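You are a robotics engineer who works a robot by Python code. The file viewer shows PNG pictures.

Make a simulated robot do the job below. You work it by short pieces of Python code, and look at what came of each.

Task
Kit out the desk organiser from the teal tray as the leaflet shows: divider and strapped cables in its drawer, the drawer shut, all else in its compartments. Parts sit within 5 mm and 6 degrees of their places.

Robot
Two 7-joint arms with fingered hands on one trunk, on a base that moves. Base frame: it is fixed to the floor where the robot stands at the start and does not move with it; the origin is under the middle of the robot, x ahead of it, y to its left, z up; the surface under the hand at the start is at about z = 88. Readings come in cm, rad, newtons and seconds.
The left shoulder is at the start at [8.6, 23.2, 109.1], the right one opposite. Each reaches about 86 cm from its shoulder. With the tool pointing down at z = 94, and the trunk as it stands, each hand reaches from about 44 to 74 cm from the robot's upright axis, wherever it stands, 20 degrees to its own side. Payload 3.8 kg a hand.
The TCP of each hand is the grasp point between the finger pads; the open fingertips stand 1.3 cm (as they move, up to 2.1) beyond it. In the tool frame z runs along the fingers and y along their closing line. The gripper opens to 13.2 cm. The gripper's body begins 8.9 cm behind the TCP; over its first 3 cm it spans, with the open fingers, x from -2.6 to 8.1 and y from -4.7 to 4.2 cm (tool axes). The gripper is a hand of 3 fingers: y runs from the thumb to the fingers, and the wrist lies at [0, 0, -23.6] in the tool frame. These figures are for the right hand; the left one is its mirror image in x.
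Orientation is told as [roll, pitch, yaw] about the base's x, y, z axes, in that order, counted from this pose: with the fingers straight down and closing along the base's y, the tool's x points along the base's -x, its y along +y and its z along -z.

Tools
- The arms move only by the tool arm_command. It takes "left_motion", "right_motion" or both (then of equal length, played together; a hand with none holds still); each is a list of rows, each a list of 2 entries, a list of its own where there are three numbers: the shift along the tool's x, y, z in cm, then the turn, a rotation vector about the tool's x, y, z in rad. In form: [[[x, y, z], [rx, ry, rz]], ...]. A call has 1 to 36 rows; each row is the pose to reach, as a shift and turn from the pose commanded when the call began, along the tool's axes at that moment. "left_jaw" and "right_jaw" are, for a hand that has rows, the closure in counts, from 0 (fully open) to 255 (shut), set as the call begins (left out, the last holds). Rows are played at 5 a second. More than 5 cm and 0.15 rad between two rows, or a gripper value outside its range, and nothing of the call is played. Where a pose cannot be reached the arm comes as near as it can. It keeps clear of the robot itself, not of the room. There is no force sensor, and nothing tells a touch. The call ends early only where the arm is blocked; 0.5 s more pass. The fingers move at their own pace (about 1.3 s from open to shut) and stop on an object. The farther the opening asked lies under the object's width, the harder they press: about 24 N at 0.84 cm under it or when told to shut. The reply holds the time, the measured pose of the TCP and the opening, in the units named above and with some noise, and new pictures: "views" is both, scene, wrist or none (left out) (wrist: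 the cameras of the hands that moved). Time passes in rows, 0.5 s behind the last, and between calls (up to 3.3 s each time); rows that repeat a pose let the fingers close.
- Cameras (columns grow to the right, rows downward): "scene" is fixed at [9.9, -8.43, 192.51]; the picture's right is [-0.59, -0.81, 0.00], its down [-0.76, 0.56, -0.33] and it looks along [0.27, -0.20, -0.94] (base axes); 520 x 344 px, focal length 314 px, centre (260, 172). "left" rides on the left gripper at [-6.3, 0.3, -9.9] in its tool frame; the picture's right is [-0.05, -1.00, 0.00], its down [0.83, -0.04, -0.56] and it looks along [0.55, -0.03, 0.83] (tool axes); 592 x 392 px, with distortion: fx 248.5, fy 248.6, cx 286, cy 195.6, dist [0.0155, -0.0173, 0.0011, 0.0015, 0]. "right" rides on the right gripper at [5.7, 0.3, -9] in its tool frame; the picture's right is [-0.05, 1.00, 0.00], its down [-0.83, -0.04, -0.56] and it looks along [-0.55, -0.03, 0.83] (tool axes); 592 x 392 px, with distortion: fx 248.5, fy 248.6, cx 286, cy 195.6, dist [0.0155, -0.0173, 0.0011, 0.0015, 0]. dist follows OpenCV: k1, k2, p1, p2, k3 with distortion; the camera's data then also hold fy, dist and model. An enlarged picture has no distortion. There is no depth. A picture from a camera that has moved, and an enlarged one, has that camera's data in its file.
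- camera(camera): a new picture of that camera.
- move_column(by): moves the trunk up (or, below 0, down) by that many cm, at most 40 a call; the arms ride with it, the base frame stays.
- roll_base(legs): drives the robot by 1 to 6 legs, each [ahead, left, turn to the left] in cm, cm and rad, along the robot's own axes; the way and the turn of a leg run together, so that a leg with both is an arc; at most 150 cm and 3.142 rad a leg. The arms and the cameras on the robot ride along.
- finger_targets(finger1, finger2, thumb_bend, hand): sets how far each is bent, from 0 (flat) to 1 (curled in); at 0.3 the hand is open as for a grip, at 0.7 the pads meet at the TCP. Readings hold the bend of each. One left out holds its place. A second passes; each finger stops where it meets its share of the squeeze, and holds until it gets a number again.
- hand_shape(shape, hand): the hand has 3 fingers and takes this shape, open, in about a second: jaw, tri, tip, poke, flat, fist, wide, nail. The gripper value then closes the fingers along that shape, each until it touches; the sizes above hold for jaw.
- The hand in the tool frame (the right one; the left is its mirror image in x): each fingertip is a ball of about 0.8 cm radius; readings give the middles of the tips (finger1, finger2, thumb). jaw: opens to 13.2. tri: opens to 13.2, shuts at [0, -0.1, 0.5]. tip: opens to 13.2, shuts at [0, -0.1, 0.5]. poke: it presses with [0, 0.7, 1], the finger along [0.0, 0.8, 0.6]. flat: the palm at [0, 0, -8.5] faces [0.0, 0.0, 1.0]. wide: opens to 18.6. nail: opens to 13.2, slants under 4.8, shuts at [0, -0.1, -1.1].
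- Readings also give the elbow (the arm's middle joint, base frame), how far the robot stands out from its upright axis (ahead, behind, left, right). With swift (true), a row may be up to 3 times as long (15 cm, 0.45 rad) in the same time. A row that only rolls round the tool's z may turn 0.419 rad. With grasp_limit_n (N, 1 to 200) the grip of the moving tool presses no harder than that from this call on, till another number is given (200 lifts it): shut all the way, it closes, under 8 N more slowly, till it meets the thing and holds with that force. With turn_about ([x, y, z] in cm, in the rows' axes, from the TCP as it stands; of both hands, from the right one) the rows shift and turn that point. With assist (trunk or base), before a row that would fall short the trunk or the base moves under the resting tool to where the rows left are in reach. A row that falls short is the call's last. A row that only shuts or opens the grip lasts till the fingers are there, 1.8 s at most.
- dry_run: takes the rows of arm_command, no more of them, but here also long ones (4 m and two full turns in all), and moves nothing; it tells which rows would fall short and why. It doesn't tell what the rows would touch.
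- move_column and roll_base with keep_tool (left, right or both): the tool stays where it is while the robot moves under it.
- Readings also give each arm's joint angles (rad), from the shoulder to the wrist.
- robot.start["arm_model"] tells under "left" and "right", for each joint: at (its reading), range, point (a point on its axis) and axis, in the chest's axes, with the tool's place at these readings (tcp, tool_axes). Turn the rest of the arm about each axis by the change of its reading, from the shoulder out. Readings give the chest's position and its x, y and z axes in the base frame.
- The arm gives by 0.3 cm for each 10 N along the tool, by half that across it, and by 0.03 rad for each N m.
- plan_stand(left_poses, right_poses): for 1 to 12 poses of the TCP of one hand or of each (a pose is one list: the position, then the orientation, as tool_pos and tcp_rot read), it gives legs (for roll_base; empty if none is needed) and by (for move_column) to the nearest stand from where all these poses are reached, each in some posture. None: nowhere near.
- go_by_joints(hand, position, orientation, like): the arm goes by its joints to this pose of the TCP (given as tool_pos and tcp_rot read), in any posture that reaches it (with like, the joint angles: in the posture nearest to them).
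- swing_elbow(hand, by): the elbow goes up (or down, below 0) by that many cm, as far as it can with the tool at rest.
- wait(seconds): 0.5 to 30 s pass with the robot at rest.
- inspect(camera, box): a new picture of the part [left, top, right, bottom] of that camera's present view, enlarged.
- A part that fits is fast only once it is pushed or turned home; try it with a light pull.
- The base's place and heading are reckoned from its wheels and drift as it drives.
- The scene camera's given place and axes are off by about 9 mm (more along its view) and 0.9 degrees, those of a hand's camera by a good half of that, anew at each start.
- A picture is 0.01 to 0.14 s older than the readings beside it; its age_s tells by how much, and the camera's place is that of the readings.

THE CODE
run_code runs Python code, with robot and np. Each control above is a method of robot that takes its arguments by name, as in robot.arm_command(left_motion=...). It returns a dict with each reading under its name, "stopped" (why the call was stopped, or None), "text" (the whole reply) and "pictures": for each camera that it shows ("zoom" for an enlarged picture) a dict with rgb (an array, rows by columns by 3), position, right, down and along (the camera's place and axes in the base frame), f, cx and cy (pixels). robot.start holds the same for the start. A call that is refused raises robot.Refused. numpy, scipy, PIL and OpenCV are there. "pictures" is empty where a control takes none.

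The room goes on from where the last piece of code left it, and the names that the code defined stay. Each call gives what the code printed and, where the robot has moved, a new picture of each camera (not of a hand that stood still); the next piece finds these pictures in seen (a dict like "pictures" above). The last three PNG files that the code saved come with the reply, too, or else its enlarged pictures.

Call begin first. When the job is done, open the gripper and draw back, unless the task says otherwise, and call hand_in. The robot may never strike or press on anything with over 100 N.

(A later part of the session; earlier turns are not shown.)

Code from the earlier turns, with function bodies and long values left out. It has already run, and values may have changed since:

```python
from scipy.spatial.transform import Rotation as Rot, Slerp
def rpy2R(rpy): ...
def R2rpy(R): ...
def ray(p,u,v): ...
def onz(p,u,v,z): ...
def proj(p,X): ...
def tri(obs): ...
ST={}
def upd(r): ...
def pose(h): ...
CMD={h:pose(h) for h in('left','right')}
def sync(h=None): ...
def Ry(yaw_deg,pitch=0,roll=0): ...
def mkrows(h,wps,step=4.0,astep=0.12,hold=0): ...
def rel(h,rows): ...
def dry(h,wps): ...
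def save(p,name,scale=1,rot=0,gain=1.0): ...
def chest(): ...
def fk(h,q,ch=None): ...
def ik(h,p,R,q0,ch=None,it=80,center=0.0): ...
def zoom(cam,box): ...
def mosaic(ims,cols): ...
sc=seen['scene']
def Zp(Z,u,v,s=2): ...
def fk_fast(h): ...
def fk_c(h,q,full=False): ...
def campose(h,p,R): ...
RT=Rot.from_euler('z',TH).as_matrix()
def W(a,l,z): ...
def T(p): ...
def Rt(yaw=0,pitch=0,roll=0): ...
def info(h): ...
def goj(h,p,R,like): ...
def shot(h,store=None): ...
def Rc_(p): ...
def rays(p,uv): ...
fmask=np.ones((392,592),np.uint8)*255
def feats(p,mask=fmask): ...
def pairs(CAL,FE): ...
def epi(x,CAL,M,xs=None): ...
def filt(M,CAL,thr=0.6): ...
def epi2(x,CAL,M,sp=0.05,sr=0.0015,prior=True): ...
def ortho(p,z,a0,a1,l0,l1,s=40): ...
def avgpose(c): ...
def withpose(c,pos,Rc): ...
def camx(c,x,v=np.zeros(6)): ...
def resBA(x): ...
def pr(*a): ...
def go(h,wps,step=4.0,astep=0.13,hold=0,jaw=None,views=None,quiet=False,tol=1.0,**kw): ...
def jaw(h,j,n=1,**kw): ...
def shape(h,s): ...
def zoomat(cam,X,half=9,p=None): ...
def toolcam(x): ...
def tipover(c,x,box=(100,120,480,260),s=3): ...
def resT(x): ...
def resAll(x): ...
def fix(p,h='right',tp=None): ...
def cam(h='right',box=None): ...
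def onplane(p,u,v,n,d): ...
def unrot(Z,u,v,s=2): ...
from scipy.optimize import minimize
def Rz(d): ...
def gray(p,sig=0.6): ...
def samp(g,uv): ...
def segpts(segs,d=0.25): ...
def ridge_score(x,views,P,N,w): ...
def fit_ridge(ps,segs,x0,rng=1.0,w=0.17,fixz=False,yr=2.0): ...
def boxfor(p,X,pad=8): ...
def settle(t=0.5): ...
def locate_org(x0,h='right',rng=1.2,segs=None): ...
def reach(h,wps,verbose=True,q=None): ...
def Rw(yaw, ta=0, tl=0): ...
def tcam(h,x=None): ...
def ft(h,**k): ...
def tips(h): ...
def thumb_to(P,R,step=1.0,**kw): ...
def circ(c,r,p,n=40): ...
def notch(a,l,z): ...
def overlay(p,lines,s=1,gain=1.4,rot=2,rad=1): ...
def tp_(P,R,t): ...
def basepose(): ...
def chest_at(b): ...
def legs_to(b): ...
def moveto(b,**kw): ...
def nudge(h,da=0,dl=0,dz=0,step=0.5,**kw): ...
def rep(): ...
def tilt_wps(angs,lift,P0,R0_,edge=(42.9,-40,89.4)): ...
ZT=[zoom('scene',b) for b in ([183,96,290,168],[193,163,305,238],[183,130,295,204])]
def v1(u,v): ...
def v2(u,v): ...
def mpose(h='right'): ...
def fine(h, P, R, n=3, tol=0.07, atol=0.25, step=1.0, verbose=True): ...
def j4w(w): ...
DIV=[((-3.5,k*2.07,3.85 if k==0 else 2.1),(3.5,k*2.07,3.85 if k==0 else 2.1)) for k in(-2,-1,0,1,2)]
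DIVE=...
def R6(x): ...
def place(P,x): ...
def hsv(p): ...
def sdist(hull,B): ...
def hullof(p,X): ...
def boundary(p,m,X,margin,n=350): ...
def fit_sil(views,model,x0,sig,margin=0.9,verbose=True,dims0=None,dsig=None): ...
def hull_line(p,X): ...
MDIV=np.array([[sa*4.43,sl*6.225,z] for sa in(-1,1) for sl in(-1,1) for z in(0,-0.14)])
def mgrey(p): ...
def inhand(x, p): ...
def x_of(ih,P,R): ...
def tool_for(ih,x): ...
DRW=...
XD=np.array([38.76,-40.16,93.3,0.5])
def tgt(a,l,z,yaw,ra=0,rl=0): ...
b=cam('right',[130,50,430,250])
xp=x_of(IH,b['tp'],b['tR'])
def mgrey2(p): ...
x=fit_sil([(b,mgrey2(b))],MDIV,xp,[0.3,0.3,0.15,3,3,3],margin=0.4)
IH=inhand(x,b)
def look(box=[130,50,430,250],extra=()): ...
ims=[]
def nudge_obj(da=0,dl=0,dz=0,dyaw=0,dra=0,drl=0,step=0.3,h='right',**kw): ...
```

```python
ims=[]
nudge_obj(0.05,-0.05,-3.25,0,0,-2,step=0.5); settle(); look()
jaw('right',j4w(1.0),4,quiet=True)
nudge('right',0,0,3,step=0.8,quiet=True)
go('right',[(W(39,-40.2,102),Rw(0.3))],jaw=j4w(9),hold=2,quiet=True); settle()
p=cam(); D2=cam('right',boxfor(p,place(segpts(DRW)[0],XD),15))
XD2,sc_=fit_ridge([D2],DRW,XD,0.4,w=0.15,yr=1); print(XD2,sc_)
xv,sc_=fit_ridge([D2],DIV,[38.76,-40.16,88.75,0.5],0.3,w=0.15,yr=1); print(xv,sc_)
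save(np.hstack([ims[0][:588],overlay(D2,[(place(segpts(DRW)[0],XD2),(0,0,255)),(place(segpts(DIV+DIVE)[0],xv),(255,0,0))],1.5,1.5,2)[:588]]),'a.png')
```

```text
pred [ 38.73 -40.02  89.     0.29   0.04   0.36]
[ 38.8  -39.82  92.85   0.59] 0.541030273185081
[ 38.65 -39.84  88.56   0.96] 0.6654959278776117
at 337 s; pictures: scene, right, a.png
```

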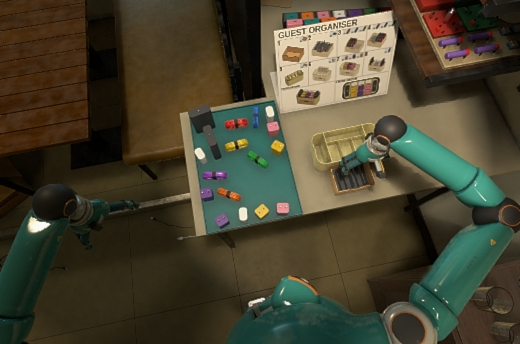

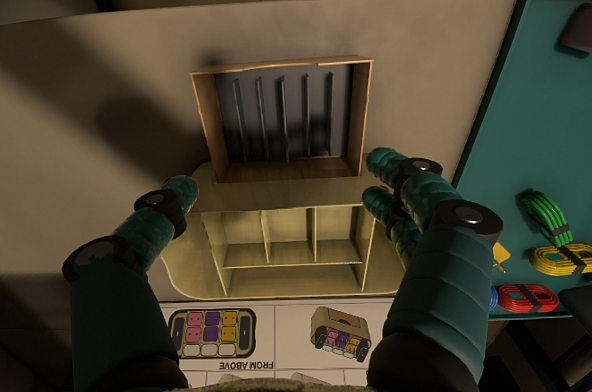

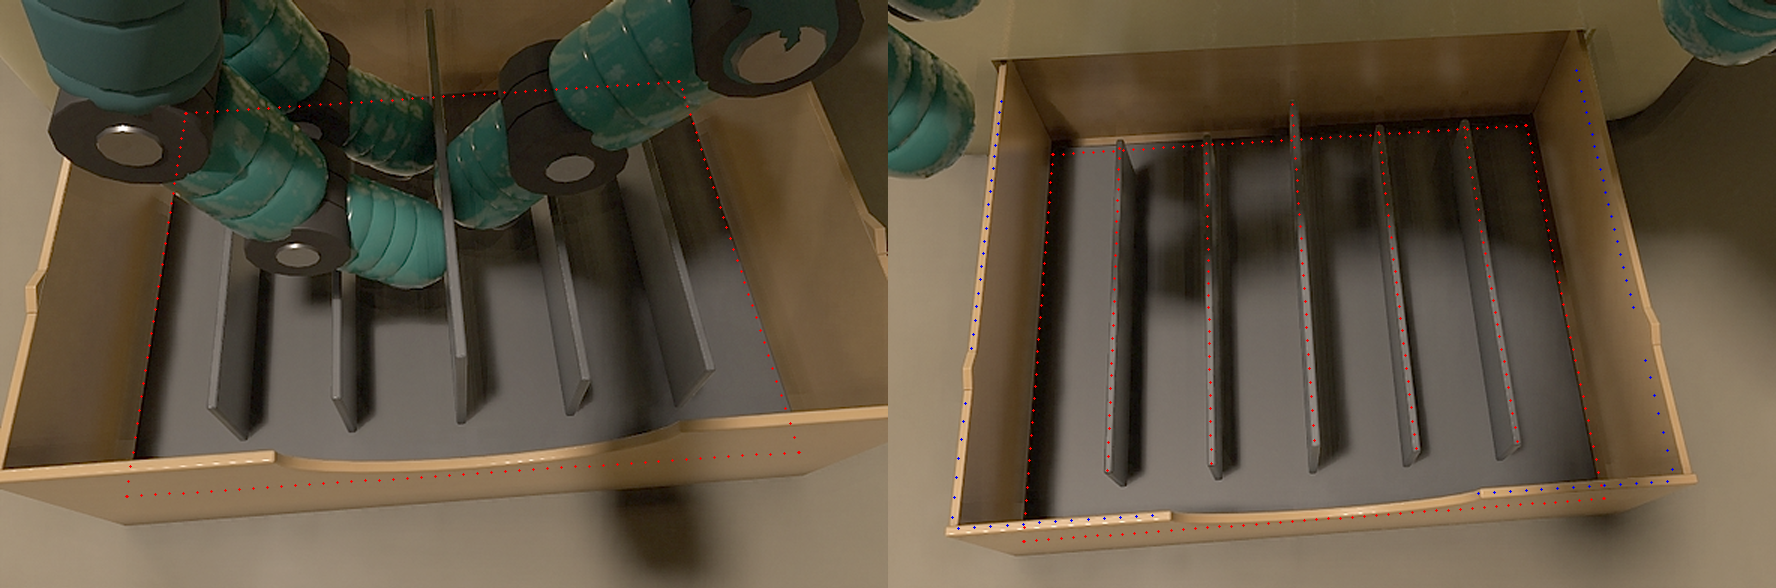

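```python
def rrect(A,B,r,n=5):
    out=[]
    for sa,sb,t0 in((1,1,0),(-1,1,90),(-1,-1,180),(1,-1,270)):
        t=np.radians(t0+np.linspace(0,90,n)); out.append(np.c_[sa*(A/2-r)+r*np.cos(t),sb*(B/2-r)+r*np.sin(t)])
    return np.vstack(out)
def prism(A,B,H,r,c=0.06):
    return np.vstack([np.c_[rrect(A-2*i,B-2*i,max(r-i,0.02)),np.full(20,z)] for i,z in((c,0),(0,c),(0,H-c),(c,H))])
def cablem(Ln,Wd,H):
    out=[]
    for i,y in((0.2,Wd/2),(0.06,Wd/2-0.06),(0,Wd/2-0.2)):
        q=rrect(Ln-2*i,H-2*i,H/2-i-1e-3,7)
        for s_ in(-1,1): out.append(np.c_[q[:,0],np.full(len(q),s_*y),q[:,1]+H/2])
    return np.vstack(out)
def cmask(p,c):
    H=hsv(p); h,s_,v=H[...,0],H[...,1],H[...,2]; ok=v>0.035
    if c=='yellow': return ok&(h>37)&(h<64)&(s_>0.66)
    if c=='orange': return ok&(h>12)&(h<36)&(s_>0.72)
    if c=='red': return ok&((h>345)|(h<13))&(s_>0.6)
    if c=='pink': return ok&((h>325)|(h<14))&(s_>0.22)&(s_<0.72)
    if c=='purple': return ok&(h>245)&(h<325)&(s_>0.25)
    if c=='blue': return ok&(h>198)&(h<245)&(s_>0.4)
    if c=='green': return ok&(h>90)&(h<143)&(s_>0.55)
    if c=='white': return (v>0.1)&(s_<0.33)&((h<100)|(h>300))
    if c=='black': return (s_<0.4)&(v<0.42)&((h<120)|(h>200)|(s_<0.15))
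xs=fit_sil([(ZT[1],mgrey(ZT[1]))],MDIV,[42.8,-10.8,88.5,0],[2,2,0,5,0,0]); SOFF=np.array([42.17,-10.33,0])-np.r_[xs[:2],0]; print(SOFF)
TV=[]
for a,l,z,yw,ta,tl in [(40,-12,105,0,0,0),(38,0,105,20,0,8),(42,-3,107,80,0,8),(52,-10,106,0,12,0),(52,-2,107,30,15,15)]:
    wp=[(W(a,l,z),Rw(yw,ta,tl))]
    if not reach('right',wp,False): print('skip',a,l); continue
    go('right',wp,jaw=0,quiet=True); settle(); TV.append([cam('right',b) for b in([0,0,300,200],[146,0,446,200],[292,0,592,200],[146,130,446,330])]+[cam()])
save(mosaic([np.rot90(t[4]['rgb'],2) for t in TV],3),'a.png',0.9,0,1.4)
```

```text
fit [ 42.81 -11.02  88.5    0.25   0.     0.  ] inl 0.49 n 526
[-0.64  0.69  0.  ]
at 349 s; pictures: scene, right, a.png
```

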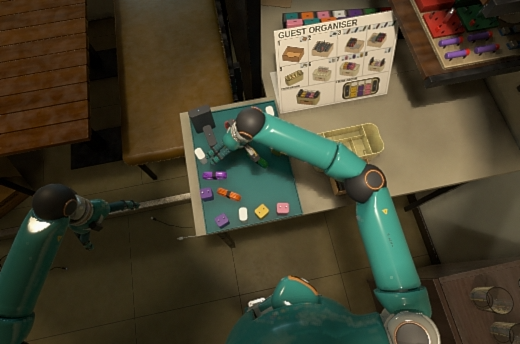

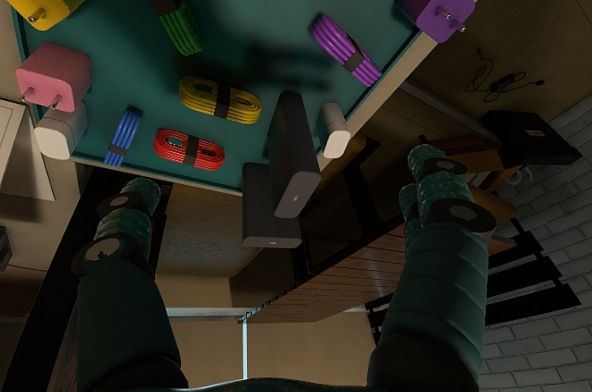

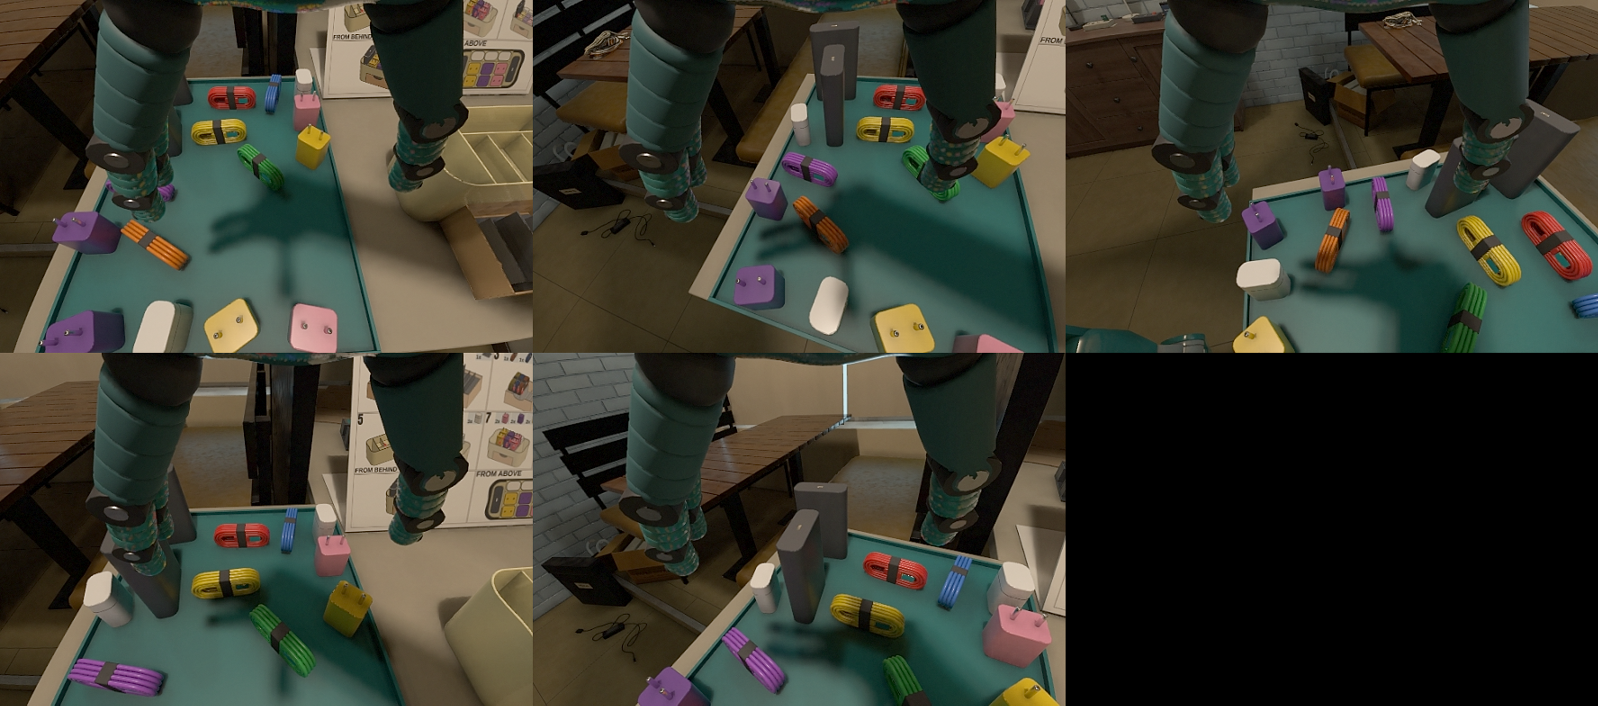

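```python
go('right',[(W(44,-12,108),Rw(0))],quiet=True)
CS=T(sc['position']); ZTR=88.35
def fromortho(side,c,r,z):
    q=np.array([(78 if side==0 else 57)-r/25,14-(c-900*side)/25,92.]); q=CS+(q-CS)*(CS[2]-z)/(CS[2]-92); return q[:2]+SOFF[:2]
init=dict(cred=(0,490,252,90),cyellow=(0,453,463,92),cblue=(0,677,232,-11.5),cgreen=(0,618,637,48.5),cpurple=(1,1126,187,84.4),corange=(1,1221,375,59.8),
 wwhite1=(0,810,218,-2),wwhite2=(0,128,505,15),wwhite3=(1,1305,574,-3),ppink1=(0,805,373,2),pyellow1=(0,807,563,-43.3),ppurple1=(1,1034,343,0),ppurple2=(1,1124,587,21.8),pyellow2=(1,1455,578,30.8),ppink2=(1,1629,586,-10.8),bblack1=(0,180,90,-80.4),bblack2=(0,240,350,9.8))
DIM=dict(c=[8.3,1.65,3.2],w=[4.2,2.45,5.8,0.95],p=[3.5,3.7,5.5,0.55],b=[7.4,2.6,11,0.9])
MOD=dict(c=cablem,w=prism,p=prism,b=prism)
OBJ={}
for n,(sd,c,r,yw) in init.items():
    OBJ[n]=np.r_[fromortho(sd,c,r,ZTR+DIM[n[0]][2]),ZTR,yw]
col=lambda n:n[1:].rstrip('0123456789')
def bestviews(n,x,model):
    out=[]
    for t in TV:
        for p in t[:4]:
            uv=proj(p,place(model,x)); H,Wd=p['rgb'].shape[:2]
            if uv.min()>5 and uv[:,0].max()<Wd-5 and uv[:,1].max()<H-5:
                uv0=proj(t[4],place(model,x)).astype(int); uv0=np.clip(uv0,0,[591,391])
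                if (fmask[uv0[:,1],uv0[:,0]]>0).mean()>0.9: out.append(p); break
    return out
ims=[];FD={}
for n in ['cgreen','cyellow','corange','cpurple','cred','cblue','pyellow1','ppink1','ppurple2','ppurple1','wwhite3','wwhite2']:
    k=n[0]; vs=bestviews(n,OBJ[n],MOD[k](*DIM[k]))
    print(n,len(vs),OBJ[n],end=' ')
    if len(vs)<2: print(); continue
    x=fit_sil([(p,cmask(p,col(n))) for p in vs],MOD[k],OBJ[n],[1,1,0.1,4,0,0],margin=1.2,dims0=DIM[k],dsig=[0.4,0.3,0.6,0.15][:len(DIM[k])]); FD[n]=x
    p=vs[-1]; X=place(MOD[k](*x[6:]),x[:6]); uv=proj(p,X).mean(0).astype(int); im=overlay(p,[(hull_line(p,X),(255,255,255))],1,1.5,0)
    u0=np.clip(uv[0]-110,0,im.shape[1]-220);v0=np.clip(uv[1]-110,0,im.shape[0]-220); ims.append(np.rot90(im[v0:v0+220,u0:u0+220],2))
save(mosaic(ims,6),'a.png',1.2)
```

```text
cgreen 2 [ 52.06 -10.06  88.35  48.5 ] fit [52.26 -9.69 88.33 41.1   0.    0.    9.64  1.73  3.85] inl 0.45 n 877
cyellow 5 [59.05 -3.43 88.35 92.  ] fit [58.76 -3.71 88.77 94.6   0.    0.    8.44  1.76  3.52] inl 0.50 n 2022
corange 2 [41.49  1.88 88.35 59.8 ] fit [41.41  1.93 88.55 58.05  0.    0.    8.36  1.52  4.24] inl 0.53 n 701
cpurple 4 [49.04  5.69 88.35 84.4 ] fit [48.98  5.58 88.99 79.71  0.    0.    8.44  1.72  3.69] inl 0.40 n 1599
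cred 4 [67.53 -4.91 88.35 90.  ] fit [67.11 -5.24 88.68 87.03  0.    0.    8.46  1.71  3.66] inl 0.46 n 1376
cblue 3 [ 68.33 -12.43  88.35 -11.5 ] fit [ 68.14 -12.71  88.72 -12.65   0.     0.     8.13   1.7    3.91] inl 0.52 n 768
pyellow1 2 [ 54.05 -17.31  88.35 -43.3 ] fit [ 54.34 -17.77  88.41 -41.45   0.     0.     3.17   3.82   4.99   0.62] inl 0.69 n 550
ppink1 3 [ 61.51 -17.23  88.35   2.  ] fit [ 62.05 -17.82  88.44   0.13   0.     0.     3.18   3.65   5.05   0.47] inl 0.67 n 939
ppurple2 2 [32.49  5.58 88.35 21.8 ] fit [32.67  6.06 88.53 20.1   0.    0.    3.31  2.34  5.47  0.02] inl 0.55 n 493
ppurple1 3 [42.07  9.11 88.35  0.  ] fit [42.74  9.22 88.56  0.72  0.    0.    3.11  3.38  5.33  0.52] inl 0.46 n 750
wwhite3 2 [32.94 -1.53 88.35 -3.  ] fit [33.22 -1.49 88.42 -7.28  0.    0.    4.45  2.48  5.67  0.87] inl 0.54 n 639
wwhite2 4 [56.19  9.31 88.35 15.  ] fit [56.68  9.11 88.73 19.61  0.    0.    3.83  2.24  5.85  0.47] inl 0.34 n 999
at 350 s; pictures: scene, right, a.png
```

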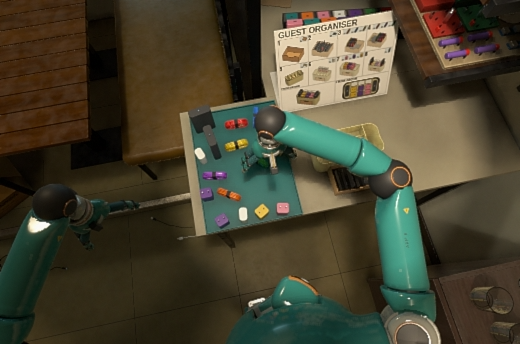

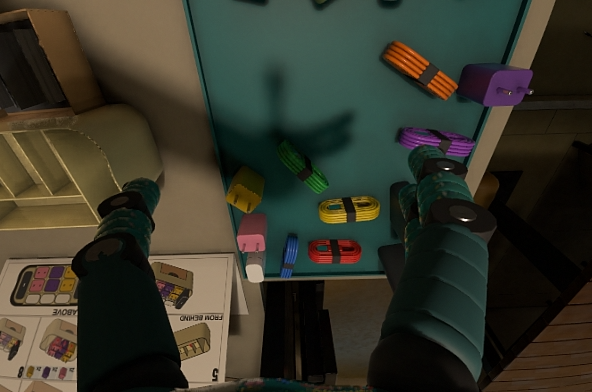

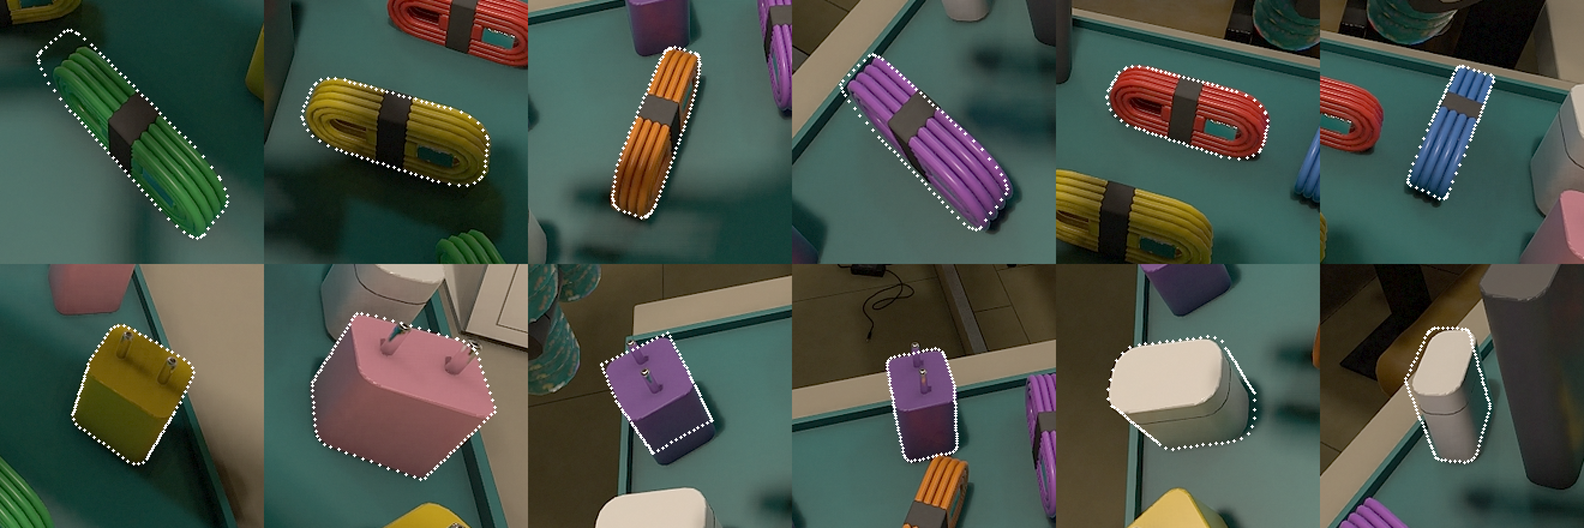

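```python
s2=seen['scene']
for uv,zs in [((300,277),(75,85,95)),((252,297),(3,))]:
    for z in zs: print(uv,z,T(onz(s2,*uv,z)))
for n in FD: OBJ[n]=np.r_[FD[n][:2],ZTR,FD[n][3]]
OBJ['cgreen']=np.array([52.1,-9.9,ZTR,44]); OBJ['ppurple2']=np.array([32.6,5.6,ZTR,21]); OBJ['cpurple'][3]=83;OBJ['cred'][3]=88.5;OBJ['cyellow'][3]=93
DIM['c']=[8.4,1.7,3.65]; DIM['p']=[3.3,3.7,5.05,0.52]
QN=np.array([1.7,0.8,-1.3,1.4,1.7,-1.5,-0.4])
def marg(b,P,R,h='right',q0=None):
    q0=QN.copy() if q0 is None else q0
    yw=np.degrees(R2rpy(RT.T@R)[2]); q0[6]=np.clip(-0.4-np.radians(yw),-2.9,2.9)
    q,e,m,el=ik(h,P,R,q0,chest_at(b),center=0.12,it=50); return (m if e<0.003 else -1),q,el
for b in [(2,0,0),(4,4,0),(6,2,0),(4,8,0)]:
    s_=''
    for n in ['cblue','corange','cyellow','cred','cpurple','cgreen']:
        x=OBJ[n]; yw=(x[3]+90)%180-90
        s_+=' %s %.2f/%.2f'%(n,marg(b,W(x[0],x[1],92),Rw(yw))[0],marg(b,W(x[0],x[1],103),Rw(yw))[0])
    print(b,s_,'drawer %.2f %.2f'%(marg(b,W(38.7,-35,94),Rw(0))[0],marg(b,W(38.7,-45,104),Rw(0))[0]))
save(zoom('scene',[200,230,372,344]),'a.png',1,0,1.8)
```

```text
(300, 277) 75 [ 11.43 -17.69  75.  ]
(300, 277) 85 [ 11.52 -16.48  85.  ]
(300, 277) 95 [ 11.62 -15.27  95.  ]
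(252, 297) 3 [5.65 2.5  3.  ]
(2, 0, 0)  cblue -1.00/-1.00 corange 0.58/0.46 cyellow 0.48/0.34 cred -1.00/-1.00 cpurple 0.53/0.39 cgreen 0.54/0.40 drawer 0.37 0.47
(4, 4, 0)  cblue 0.45/0.29 corange 0.58/0.48 cyellow 0.51/0.37 cred 0.42/0.29 cpurple 0.55/0.41 cgreen 0.56/0.42 drawer 0.36 0.52
(6, 2, 0)  cblue 0.46/0.31 corange 0.55/0.49 cyellow 0.52/0.38 cred 0.46/0.30 cpurple 0.56/0.42 cgreen 0.57/0.43 drawer 0.26 0.51
(4, 8, 0)  cblue 0.45/0.29 corange 0.49/0.48 cyellow 0.51/0.37 cred 0.42/0.29 cpurple 0.56/0.42 cgreen 0.57/0.41 drawer 0.44 0.52
at 350 s; pictures: a.png
```

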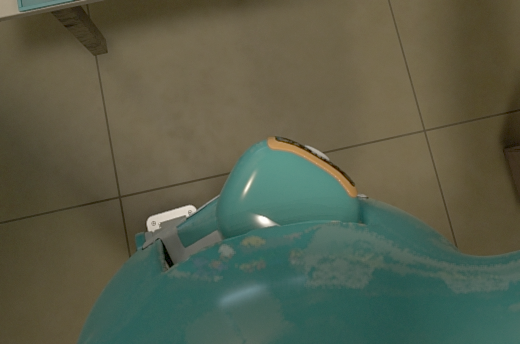

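```python
tc=tcam('right')
def onx(u,v,x): o,d=ray(tc,u,v); return (o+d*(x-o[0])/d[0])[1:]
raw_={13.18:((447,165),(462,214),(121,200),(112,246),(7.42,0.5),(-7.56,0.36)),8.75:((419,164),(464,213),(153,198),(95,253),(5.15,0.52),(-5.2,0.4)),2.86:((361,162),(419,203),(207,196),(134,238),(2.14,0.5),(-2.25,0.42)),-0.3:((330,162),(385,201),(236,193),(161,237),(0.67,0.5),(-0.64,0.35))}
FM={}
for w,(fd,fp,td,tp_2,fb,tb) in raw_.items():
    FM[w]=np.array([fb,onx(*fd,2.15),onx(*fp,2.2),tb,onx(*td,0.97),onx(*tp_2,1.02)]); m=FM[w]
    print(w,m.ravel(),[round(float(np.linalg.norm(m[i]-m[i+1])),2) for i in(0,1,3,4)])
save(np.zeros((8,8,3),np.uint8),'a.png')
```

```text
13.18 [ 7.42  0.5   6.85 -1.94  5.59 -5.11 -7.56  0.36 -7.22 -1.64 -5.85 -4.64] [2.51, 3.41, 2.03, 3.3]
8.75 [ 5.15  0.52  5.83 -1.75  5.67 -5.07 -5.2   0.4  -5.76 -1.6  -6.27 -4.95] [2.36, 3.33, 2.07, 3.39]
2.86 [ 2.14  0.5   3.57 -1.32  4.6  -4.48 -2.25  0.42 -3.27 -1.64 -5.25 -4.28] [2.32, 3.32, 2.3, 3.3]
-0.3 [ 0.67  0.5   2.27 -1.18  3.59 -4.29 -0.64  0.35 -1.98 -1.5  -4.25 -4.28] [2.32, 3.38, 2.28, 3.6]
at 350 s; pictures: a.png
```

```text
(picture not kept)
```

```python
WS=sorted(FM); FA=np.array([FM[w] for w in WS])
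def handspheres(w):
    m=np.array([[np.interp(w,WS,FA[:,i,j]) for j in(0,1)] for i in range(6)]); S=[]
    for x,(b,d,p_),base in((1.2,m[:3],(3.0,-9.5)),(-1.2,m[:3],(3.0,-9.5)),(0,m[3:],(-3.0,-9.5))):
        u=(b-d)/np.linalg.norm(b-d); S.append([x,*(b+u*0.72+[0.15*np.sign(b[0]),0]),0.38])
        for A,B,r0,r1 in((b,d,0.8,0.98),(d,p_,0.98,1.1),(p_,np.array(base),1.1,1.15)):
            for t in np.linspace(0,1,6)[:-1]: S.append([x,*(A+(B-A)*t),r0+(r1-r0)*t])
    return np.array(S)
def sd_prism(Q,A,B,H,r):
    q=np.abs(Q[:,:2])-[A/2-r,B/2-r]; d2=np.linalg.norm(np.maximum(q,0),axis=1)+np.minimum(q.max(1),0)-r
    dz=np.abs(Q[:,2]-H/2)-H/2; return np.hypot(np.maximum(d2,0),np.maximum(dz,0))+np.minimum(np.maximum(d2,dz),0)
def sd_obj(n,x,P):
    Q=(P-x[:3])@R6(x); k=n[0]
    if k=='c': Ln,Wd,H=DIM['c']; return sd_prism(np.c_[Q[:,0],Q[:,2]-H/2,Q[:,1]+Wd/2],Ln,H,Wd,H/2-0.3)
    d=sd_prism(Q,*DIM[k])
    if k=='p':
        for s_ in(-1,1): d=np.minimum(d,sd_prism(Q-[0,s_*0.95,DIM['p'][2]],0.42,0.42,1.9,0.2))
    return d
def clear(P,R,w,objs,skip=None,boxes=()):
    S=handspheres(w); C=(P+S[:,:3]@R.T)@RT; out={}
    for n,x in objs.items():
        if n!=skip: out[n]=(sd_obj(n,x,C)-S[:,3]).min()
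    for n,(x,d) in dict(boxes).items(): out[n]=(sd_prism((C-x[:3])@R6(x),*d)-S[:,3]).min()
    n=min(out,key=out.get); return round(float(out[n]),2),n
go('right',[(W(40,-22,108),Rw(0))],quiet=True)
moveto((5,3,0)); info('right')
go('right',[(W(66,-12.7,101),Rw(-5))]); settle()
p=cam(); a=cam('right',[130,20,450,232])
for n in('cblue','cred','ppink1','wwhite1'):
    OBJ[n]=fit_sil([(a,cmask(a,col(n)))],MOD[n[0]](*DIM[n[0]]),OBJ[n][:4],[1,1,0.15,4,0,0],margin=1.3)[:4]
save(overlay(a,[(hull_line(a,place(MOD[n[0]](*DIM[n[0]]),OBJ[n])),(255,255,255)) for n in('cblue','cred','ppink1','wwhite1')],1.5,1.5,2),'a.png')
x=OBJ['cblue']
for flip in(0,180):
    print(flip,[(s_,clear(place([[s_,0,3.5]],x)[0],Rw(x[3]+flip),2.5,OBJ,'cblue')) for s_ in(-2.4,-2,-1.5,-1,0)])
```

```text
base [ 5.04  3.72 -0.15] None
right T [ 52.91 -10.59 107.93] rpyT [0.06 0.23 0.02] w 13.08 q [1.737, 0.956, -1.108, 1.635, 1.758, -1.773, -0.482] elb [ 36.78 -35.02 124.93]
right T [ 65.95 -12.7  100.74] rpyT [ 0.11  0.17 -4.79] err [-0.05  0.   -0.26] w 13.08
fit [ 68.57 -12.7   88.74 -13.01   0.     0.  ] inl 0.73 n 404
fit [67.45 -5.18 88.7  87.91  0.    0.  ] inl 0.78 n 477
fit [ 62.2  -17.86  88.24   0.71   0.     0.  ] inl 0.66 n 400
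fit [ 68.1  -17.99  88.11   2.32   0.     0.  ] inl 0.52 n 326
0 [(-2.4, (0.24, 'cred')), (-2, (0.05, 'cred')), (-1.5, (0.02, 'cred')), (-1, (0.02, 'wwhite1')), (0, (-0.21, 'wwhite1'))]
180 [(-2.4, (-0.09, 'wwhite1')), (-2, (-0.22, 'wwhite1')), (-1.5, (-0.34, 'wwhite1')), (-1, (-0.46, 'wwhite1')), (0, (-0.67, 'wwhite1'))]
at 355 s; pictures: scene, right, left, a.png
```

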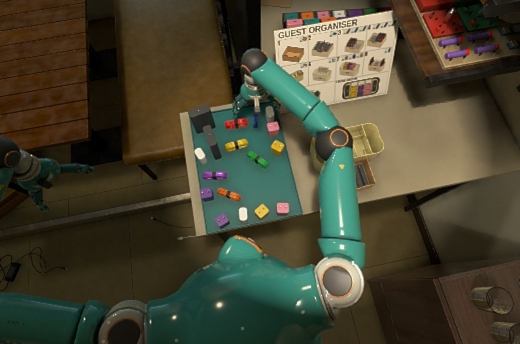

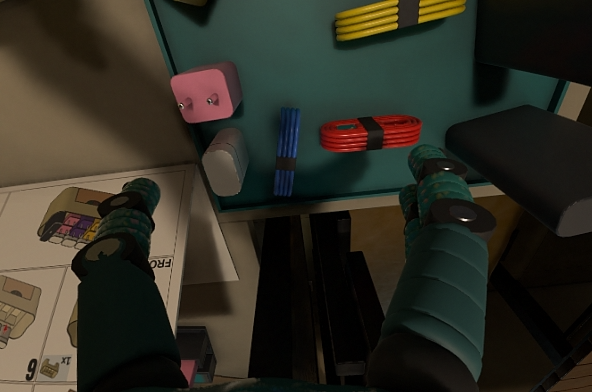

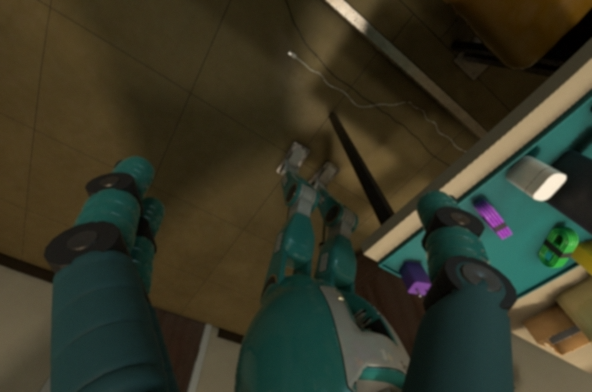

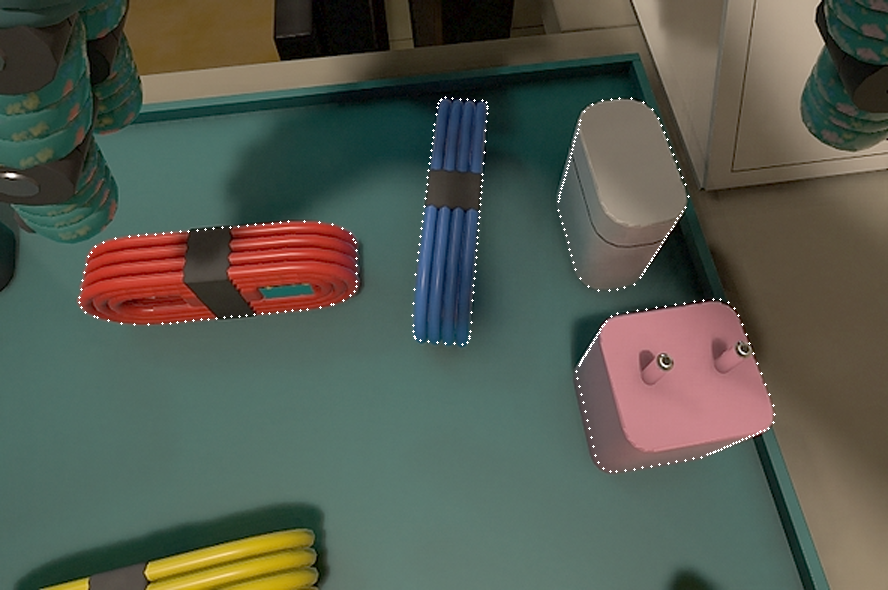

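```python
CB=[170,70,410,230]
def pick(n,s=0,flip=0,w=2.6,depth=0.6,force=10,lift=4,yawoff=0,show=True,side=0):
    global IH
    x=OBJ[n]; k=n[0]; H=DIM[k][2]; R=Rw(x[3]+flip+yawoff); P=place([[s,side,H-depth+0.45]],x)[0]
    print('clear',clear(P,R,w,OBJ,n),end=' ')
    go('right',[(P+[0,0,max(5.0,T(CMD['right'][0])[2]-P[2])],R),(P+[0,0,4.5],R)],jaw=j4w(w),hold=1,quiet=True,grasp_limit_n=force)
    fine('right',P+[0,0,3.0],R,tol=0.08,atol=0.5)
    a=cam('right',CB)
    x2=fit_sil([(a,cmask(a,col(n)))],MOD[k](*DIM[k]),x[:4],[0.3,0.3,0,2,0,0],margin=0.6)
    P2=place([[s,side,H-depth+0.45]],x2[:4])[0]; d=P2-P
    if np.linalg.norm(d)>0.5: print('big shift',T(d)); d*=0
    pc,Rc=CMD['right']; Rc=Rz(np.clip(x2[3]-x[3],-3,3))@Rc
    go('right',[(pc+d+[0,0,-1.0],Rc),(pc+d+[0,0,-3.0],Rc)],step=0.8,quiet=True); settle()
    b=cam('right',CB); ih0=inhand(x2,b)
    jaw('right',255,7,quiet=True); print('w',ST['right_gripper_width'],ST['right_fingertips'])
    nudge('right',0,0,lift,step=0.8,quiet=True); settle()
    c=cam('right',CB); xp=x_of(ih0,c['tp'],c['tR'])
    x3=fit_sil([(c,cmask(c,col(n)))],MOD[k](*DIM[k]),xp,[0.25,0.25,0.15,3,4,4],margin=0.6); print('pred',xp,'w',ST['right_gripper_width'])
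    IH=inhand(x3,c); print('IH',IH[0])
    if show: save(np.hstack([overlay(q,[(hull_line(q,place(MOD[k](*DIM[k]),xx)),(255,255,255))],1,1.5,2)[:392] for q,xx in((a,x2),(c,x3))]),'a.png')
    return x3
for n in('cblue','cred'): fit_sil([(a,cmask(a,col(n)))],cablem,np.r_[OBJ[n][:2],88.3,OBJ[n][3]],[1,1,0,4,0,0],margin=0.6,dims0=[8.4,1.7,4.0],dsig=[0.3,0.1,0.3])
x3=pick('cblue',s=-1.3,w=2.45)
```

```text
fit [ 68.67 -12.72  88.3  -13.17   0.     0.     8.5    1.69   4.03] inl 0.79 n 375
fit [67.59 -5.08 88.3  87.94  0.    0.    8.52  1.71  3.78] inl 0.89 n 413
clear (0.07, 'cred') fine [ 67.28 -12.38  95.23] res [ 0.03 -0.04  0.01] [-0.08  0.02  0.21] it 2
fit [ 68.53 -12.69  88.74 -12.79   0.     0.  ] inl 0.59 n 671
w 1.32 [[1.25, 1.39, 0.51], [-1.18, 1.38, 0.45], [0.03, -1.59, 0.41]]
fit [ 68.41 -12.97  92.06 -12.08   0.43   4.77] inl 0.65 n 637
pred [ 68.48 -12.72  92.65 -12.85   0.02  -0.08] w 1.32
IH [-1.24 -0.23  4.09]
at 365 s; pictures: scene, right, a.png
```

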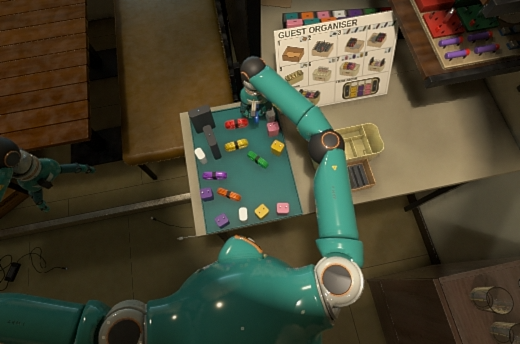

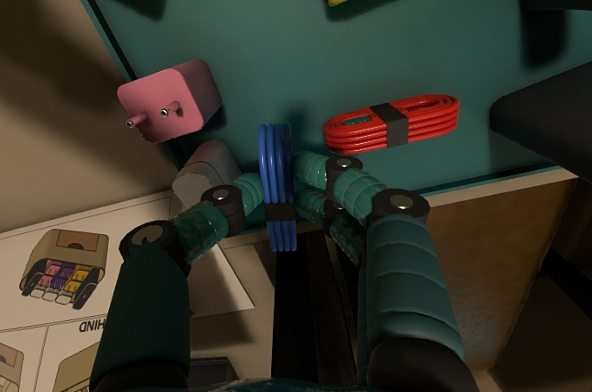

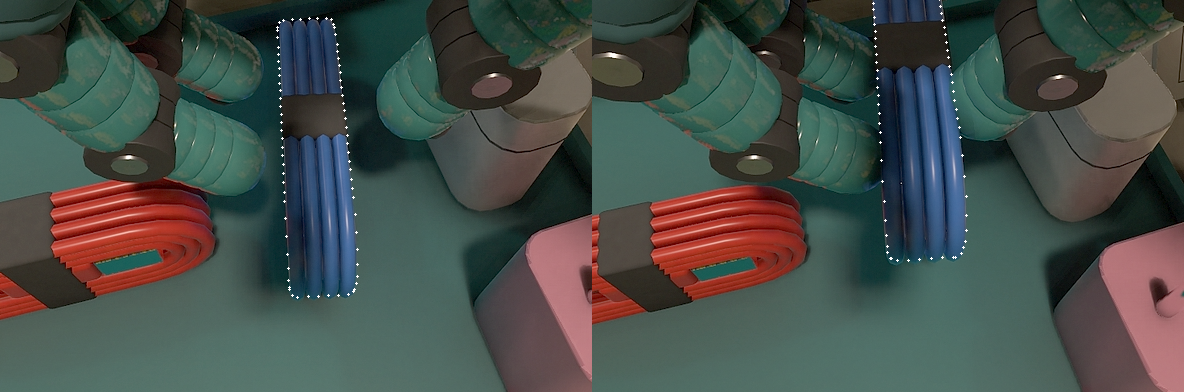

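```python
DIM['c']=[8.5,1.7,3.85]
for n in OBJ: OBJ[n][2]=88.3
CB=[155,85,425,265]
def fit_ridge(ps,segs,x0,rng=1.0,w=0.17,fixz=False,yr=2.0,zr=0.4,top=3):
    P,N=segpts(segs); x=np.array(x0[:4],float)
    pxcm=lambda p:p['f']/np.linalg.norm(W(*x[:3])-p['position'])
    V=[(p,gray(p,max(0.6,0.06*pxcm(p)))) for p in ps]; V2=[(p,gray(p,max(0.5,0.03*pxcm(p)))) for p in ps]
    view=T(W(*x[:3])-ps[0]['position']); view=view/view[2]
    best=[]
    for dy in np.arange(-yr,yr+.01,1.0):
      for dz in ([0] if fixz else np.arange(-zr,zr+.01,0.2)):
        xa=x+[0,0,dz,dy]
        for ax in (1,0,1):
            ds=np.arange(-rng,rng+.01,0.08); e=np.eye(4)[ax]; xb=xa.copy(); xb[ax]=x[ax]
            ss=[ridge_score(xb+d*e,V,P[::3],N[::3],w*1.3) for d in ds]; xa=xb+ds[np.argmax(ss)]*e
        best.append((max(ss),xa))
    best.sort(key=lambda t:-t[0]); out=[]
    B=np.diag([.06,.06,0,.4]); B[2,:3]=view*0.2*(0 if fixz else 1)
    for _,x in best[:top]:
        o=minimize(lambda d:-ridge_score(x+d@B,V2,P,N,w),np.zeros(4),method='Nelder-Mead',options=dict(initial_simplex=np.vstack([np.zeros(4),np.eye(4)]),xatol=0.03,fatol=1e-4)); out.append((x+o.x@B,-o.fun))
    return max(out,key=lambda t:t[1])
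DD=[(np.add(a,[0,0,4.6]),np.add(b,[0,0,4.6])) for a,b in DRW]
print(fit_ridge([D2],DRW,XD,0.4,w=0.15,yr=1),fit_ridge([D2],DIV,[38.76,-40,88.7,0.5],0.4,w=0.15,yr=1))
def refit(n,sig=(0.15,0.15,0.1,2,3,2),xp=None,box=None,margin=0.5):
    global IH
    c=cam('right',box or CB); k=n[0]; xp=x_of(IH,c['tp'],c['tR'])
    x=fit_sil([(c,cmask(c,col(n)))],MOD[k](*DIM[k]),xp,sig,margin=margin); IH=inhand(x,c); return c,x
c=cam('right',CB); IH=inhand(np.array([68.48,-12.85,92.25,-12.5,0,0]),c)
c,x=refit('cblue'); im1=overlay(c,[(hull_line(c,place(cablem(*DIM['c']),x)),(255,255,255))],1,1.5,2)[:392]
del OBJ['cblue']
def carry(x_t,zmid=106,step=3.0):
    P,R=tool_for(IH,x_t); p0,R0_=CMD['right']
    go('right',[(np.r_[p0[:2],max(p0[2],zmid)],R0_,2.0),(np.r_[P[:2],max(P[2],zmid)],R,step),(P,R,2.0)],quiet=True)
carry([38.0,-36.9,97.5,0.7,0,0]); settle(); info('right')
p=cam(); D3=cam('right',boxfor(p,place(segpts(DRW)[0],XD),20))
XD,s1=fit_ridge([D3],DRW,[38.8,-40.0,93.2,0.6],1.0,w=0.15,yr=1); XV,s2=fit_ridge([D3],DIV,[XD[0]-0.05,XD[1],XD[2]-4.55,XD[3]+0.3],0.3,w=0.15,yr=1,zr=0.2); print(XD,s1,XV,s2)
save(np.hstack([im1,overlay(D3,[(place(segpts(DRW)[0],XD),(0,0,255)),(place(segpts(DIV)[0],XV),(255,0,0))],1,1.5,2)[:392]]),'a.png',1.3)
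```

```text
(array([ 38.77, -39.94,  93.27,   0.76]), np.float64(0.8491813104478022)) (array([ 38.65, -39.85,  88.56,   0.96]), np.float64(0.665038524270326))
fit [ 68.69 -12.99  92.14 -11.49  -0.5   -0.96] inl 0.71 n 674
right T [ 36.41 -36.67 101.44] rpyT [ 0.4   0.97 -0.55] w 1.32 q [1.253, 1.958, -1.061, 2.196, 1.883, -1.419, -0.986] elb [ 10.49 -50.53 128.87]
[ 38.96 -39.7   93.28   0.52] 0.6392702409642463 [ 38.78 -39.41  88.98   2.86] 0.1274532520031353
at 371 s; pictures: scene, right, a.png
```

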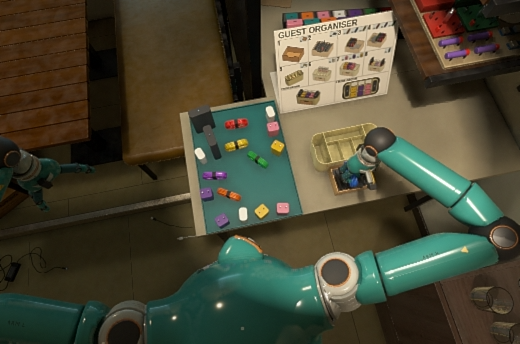

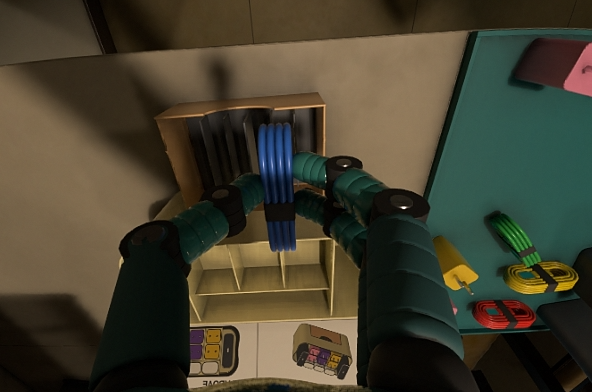

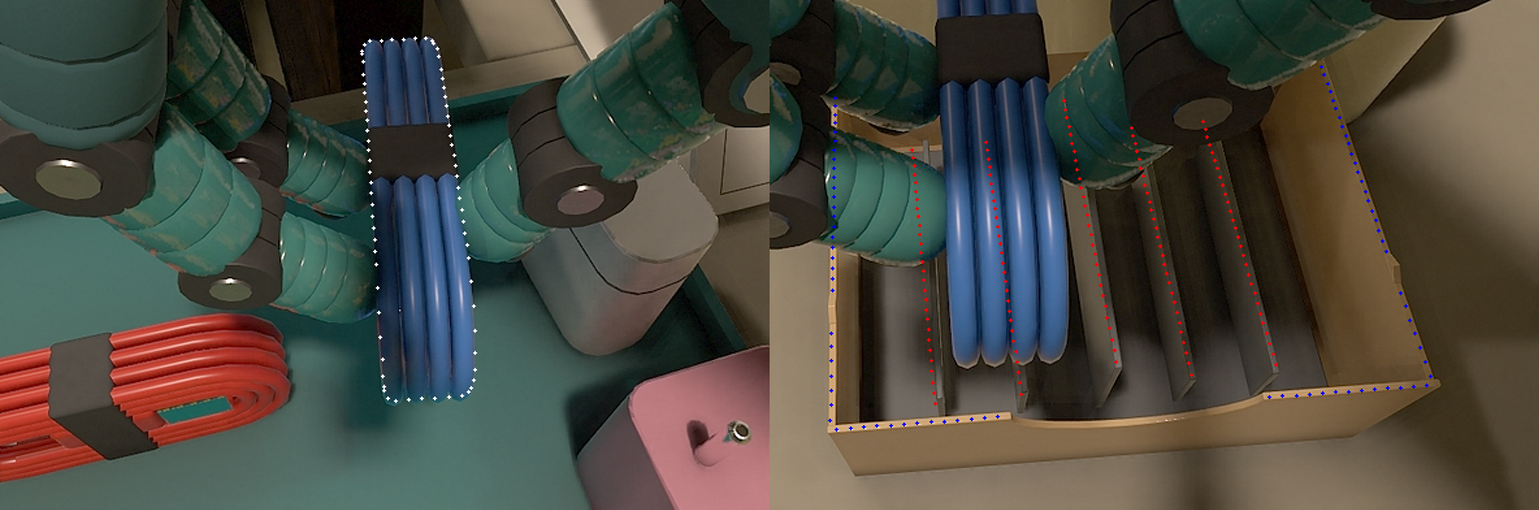

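```python
INDR={}
def drawer_boxes(XD):
    B={}; z0=XD[2]-4.55
    def bx(a,l,z,A,Bb,H): return (np.r_[T(place([[a,l,0]],XD)[0])[:2],z,XD[3]],(A,Bb,H,0.02))
    B['wl']=bx(0,6.435,z0,9.6,0.16,4.6);B['wr']=bx(0,-6.435,z0,9.6,0.16,4.6);B['wf']=bx(-4.78,0,z0,0.16,13,4.6)
    B['bl']=bx(-2.2,6.435,z0,0.6,0.16,4.85);B['br']=bx(-2.2,-6.435,z0,0.6,0.16,4.85)
    for k in(-2,-1,0,1,2): B['f%d'%k]=bx(-0.1,0.08+2.07*k,z0,7.2,0.16,3.85 if k==0 else 2.1)
    B['org']=bx(4.4+5.5,0,z0,11,22,9.15)
    for n,(l,a) in INDR.items(): B[n]=bx(a,l,z0,8.0,1.7,3.85)
    return B
SLOT=dict(cyellow=5.24,cblue=3.185,corange=1.115,cgreen=-0.955,cpurple=-3.025,cred=-5.17)
def slot_x(n,h,da=-0.15): return np.r_[T(place([[da,SLOT[n],0]],XD)[0])[:2],XD[2]-4.55+h,XD[3]+0.2,0,0]
def min_h(n,wo=2.3,need=0.12):
    B=drawer_boxes(XD)
    for h in np.arange(0.1,4,0.1):
        P,R=tool_for(IH,slot_x(n,h)); c=min(clear(P,R,wo,{},boxes=B),clear(P,R,1.3,{},boxes=B))
        if c[0]>=need: return h,c
def lower_cable(n,hs=(5.3,)):
    global XD
    h,c=min_h(n); print('release height',h,c)
    go('right',[tool_for(IH,slot_x(n,7,-0.3))],step=1.5,quiet=True)
    go('right',[tool_for(IH,slot_x(n,4.2,-0.2))],step=1.0,quiet=True)
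    fine('right',*tool_for(IH,slot_x(n,4.0,-0.2)),atol=0.35)
    p=cam(); D=cam('right',boxfor(p,place(segpts(DRW)[0],XD),20))
    X2,s1=fit_ridge([D],DRW,XD,0.3,w=0.15,yr=0,zr=0.0); print('drawer',X2,s1)
    return h,D,X2
h,D3,X2=lower_cable('cblue')
c,x=refit('cblue',sig=(0.1,0.1,0.05,1,2,1))
save(overlay(D3,[(place(segpts(DRW)[0],X2),(0,0,255)),(place(segpts(DIV)[0],[X2[0]-0.1,X2[1]+0.08,X2[2]-4.55,X2[3]+0.2]),(255,0,0)),(hull_line(D3,place(cablem(*DIM['c']),x)),(255,255,255))],1.7,1.6,2),'a.png')
print(slot_x('cblue',4))
```

```text
release height 1.4000000000000001 (0.14, 'bl')
fine [ 37.35 -36.36  96.82] res [-0.06  0.   -0.05] [0.02 0.08 0.06] it 2
drawer [ 38.92 -39.62  93.37   0.71] 0.3329427050215915
fit [ 38.77 -36.56  92.69  -0.07  -0.37   2.95] inl 0.49 n 437
[ 38.78 -36.52  92.73   0.72   0.     0.  ]
at 375 s; pictures: scene, right, a.png
```

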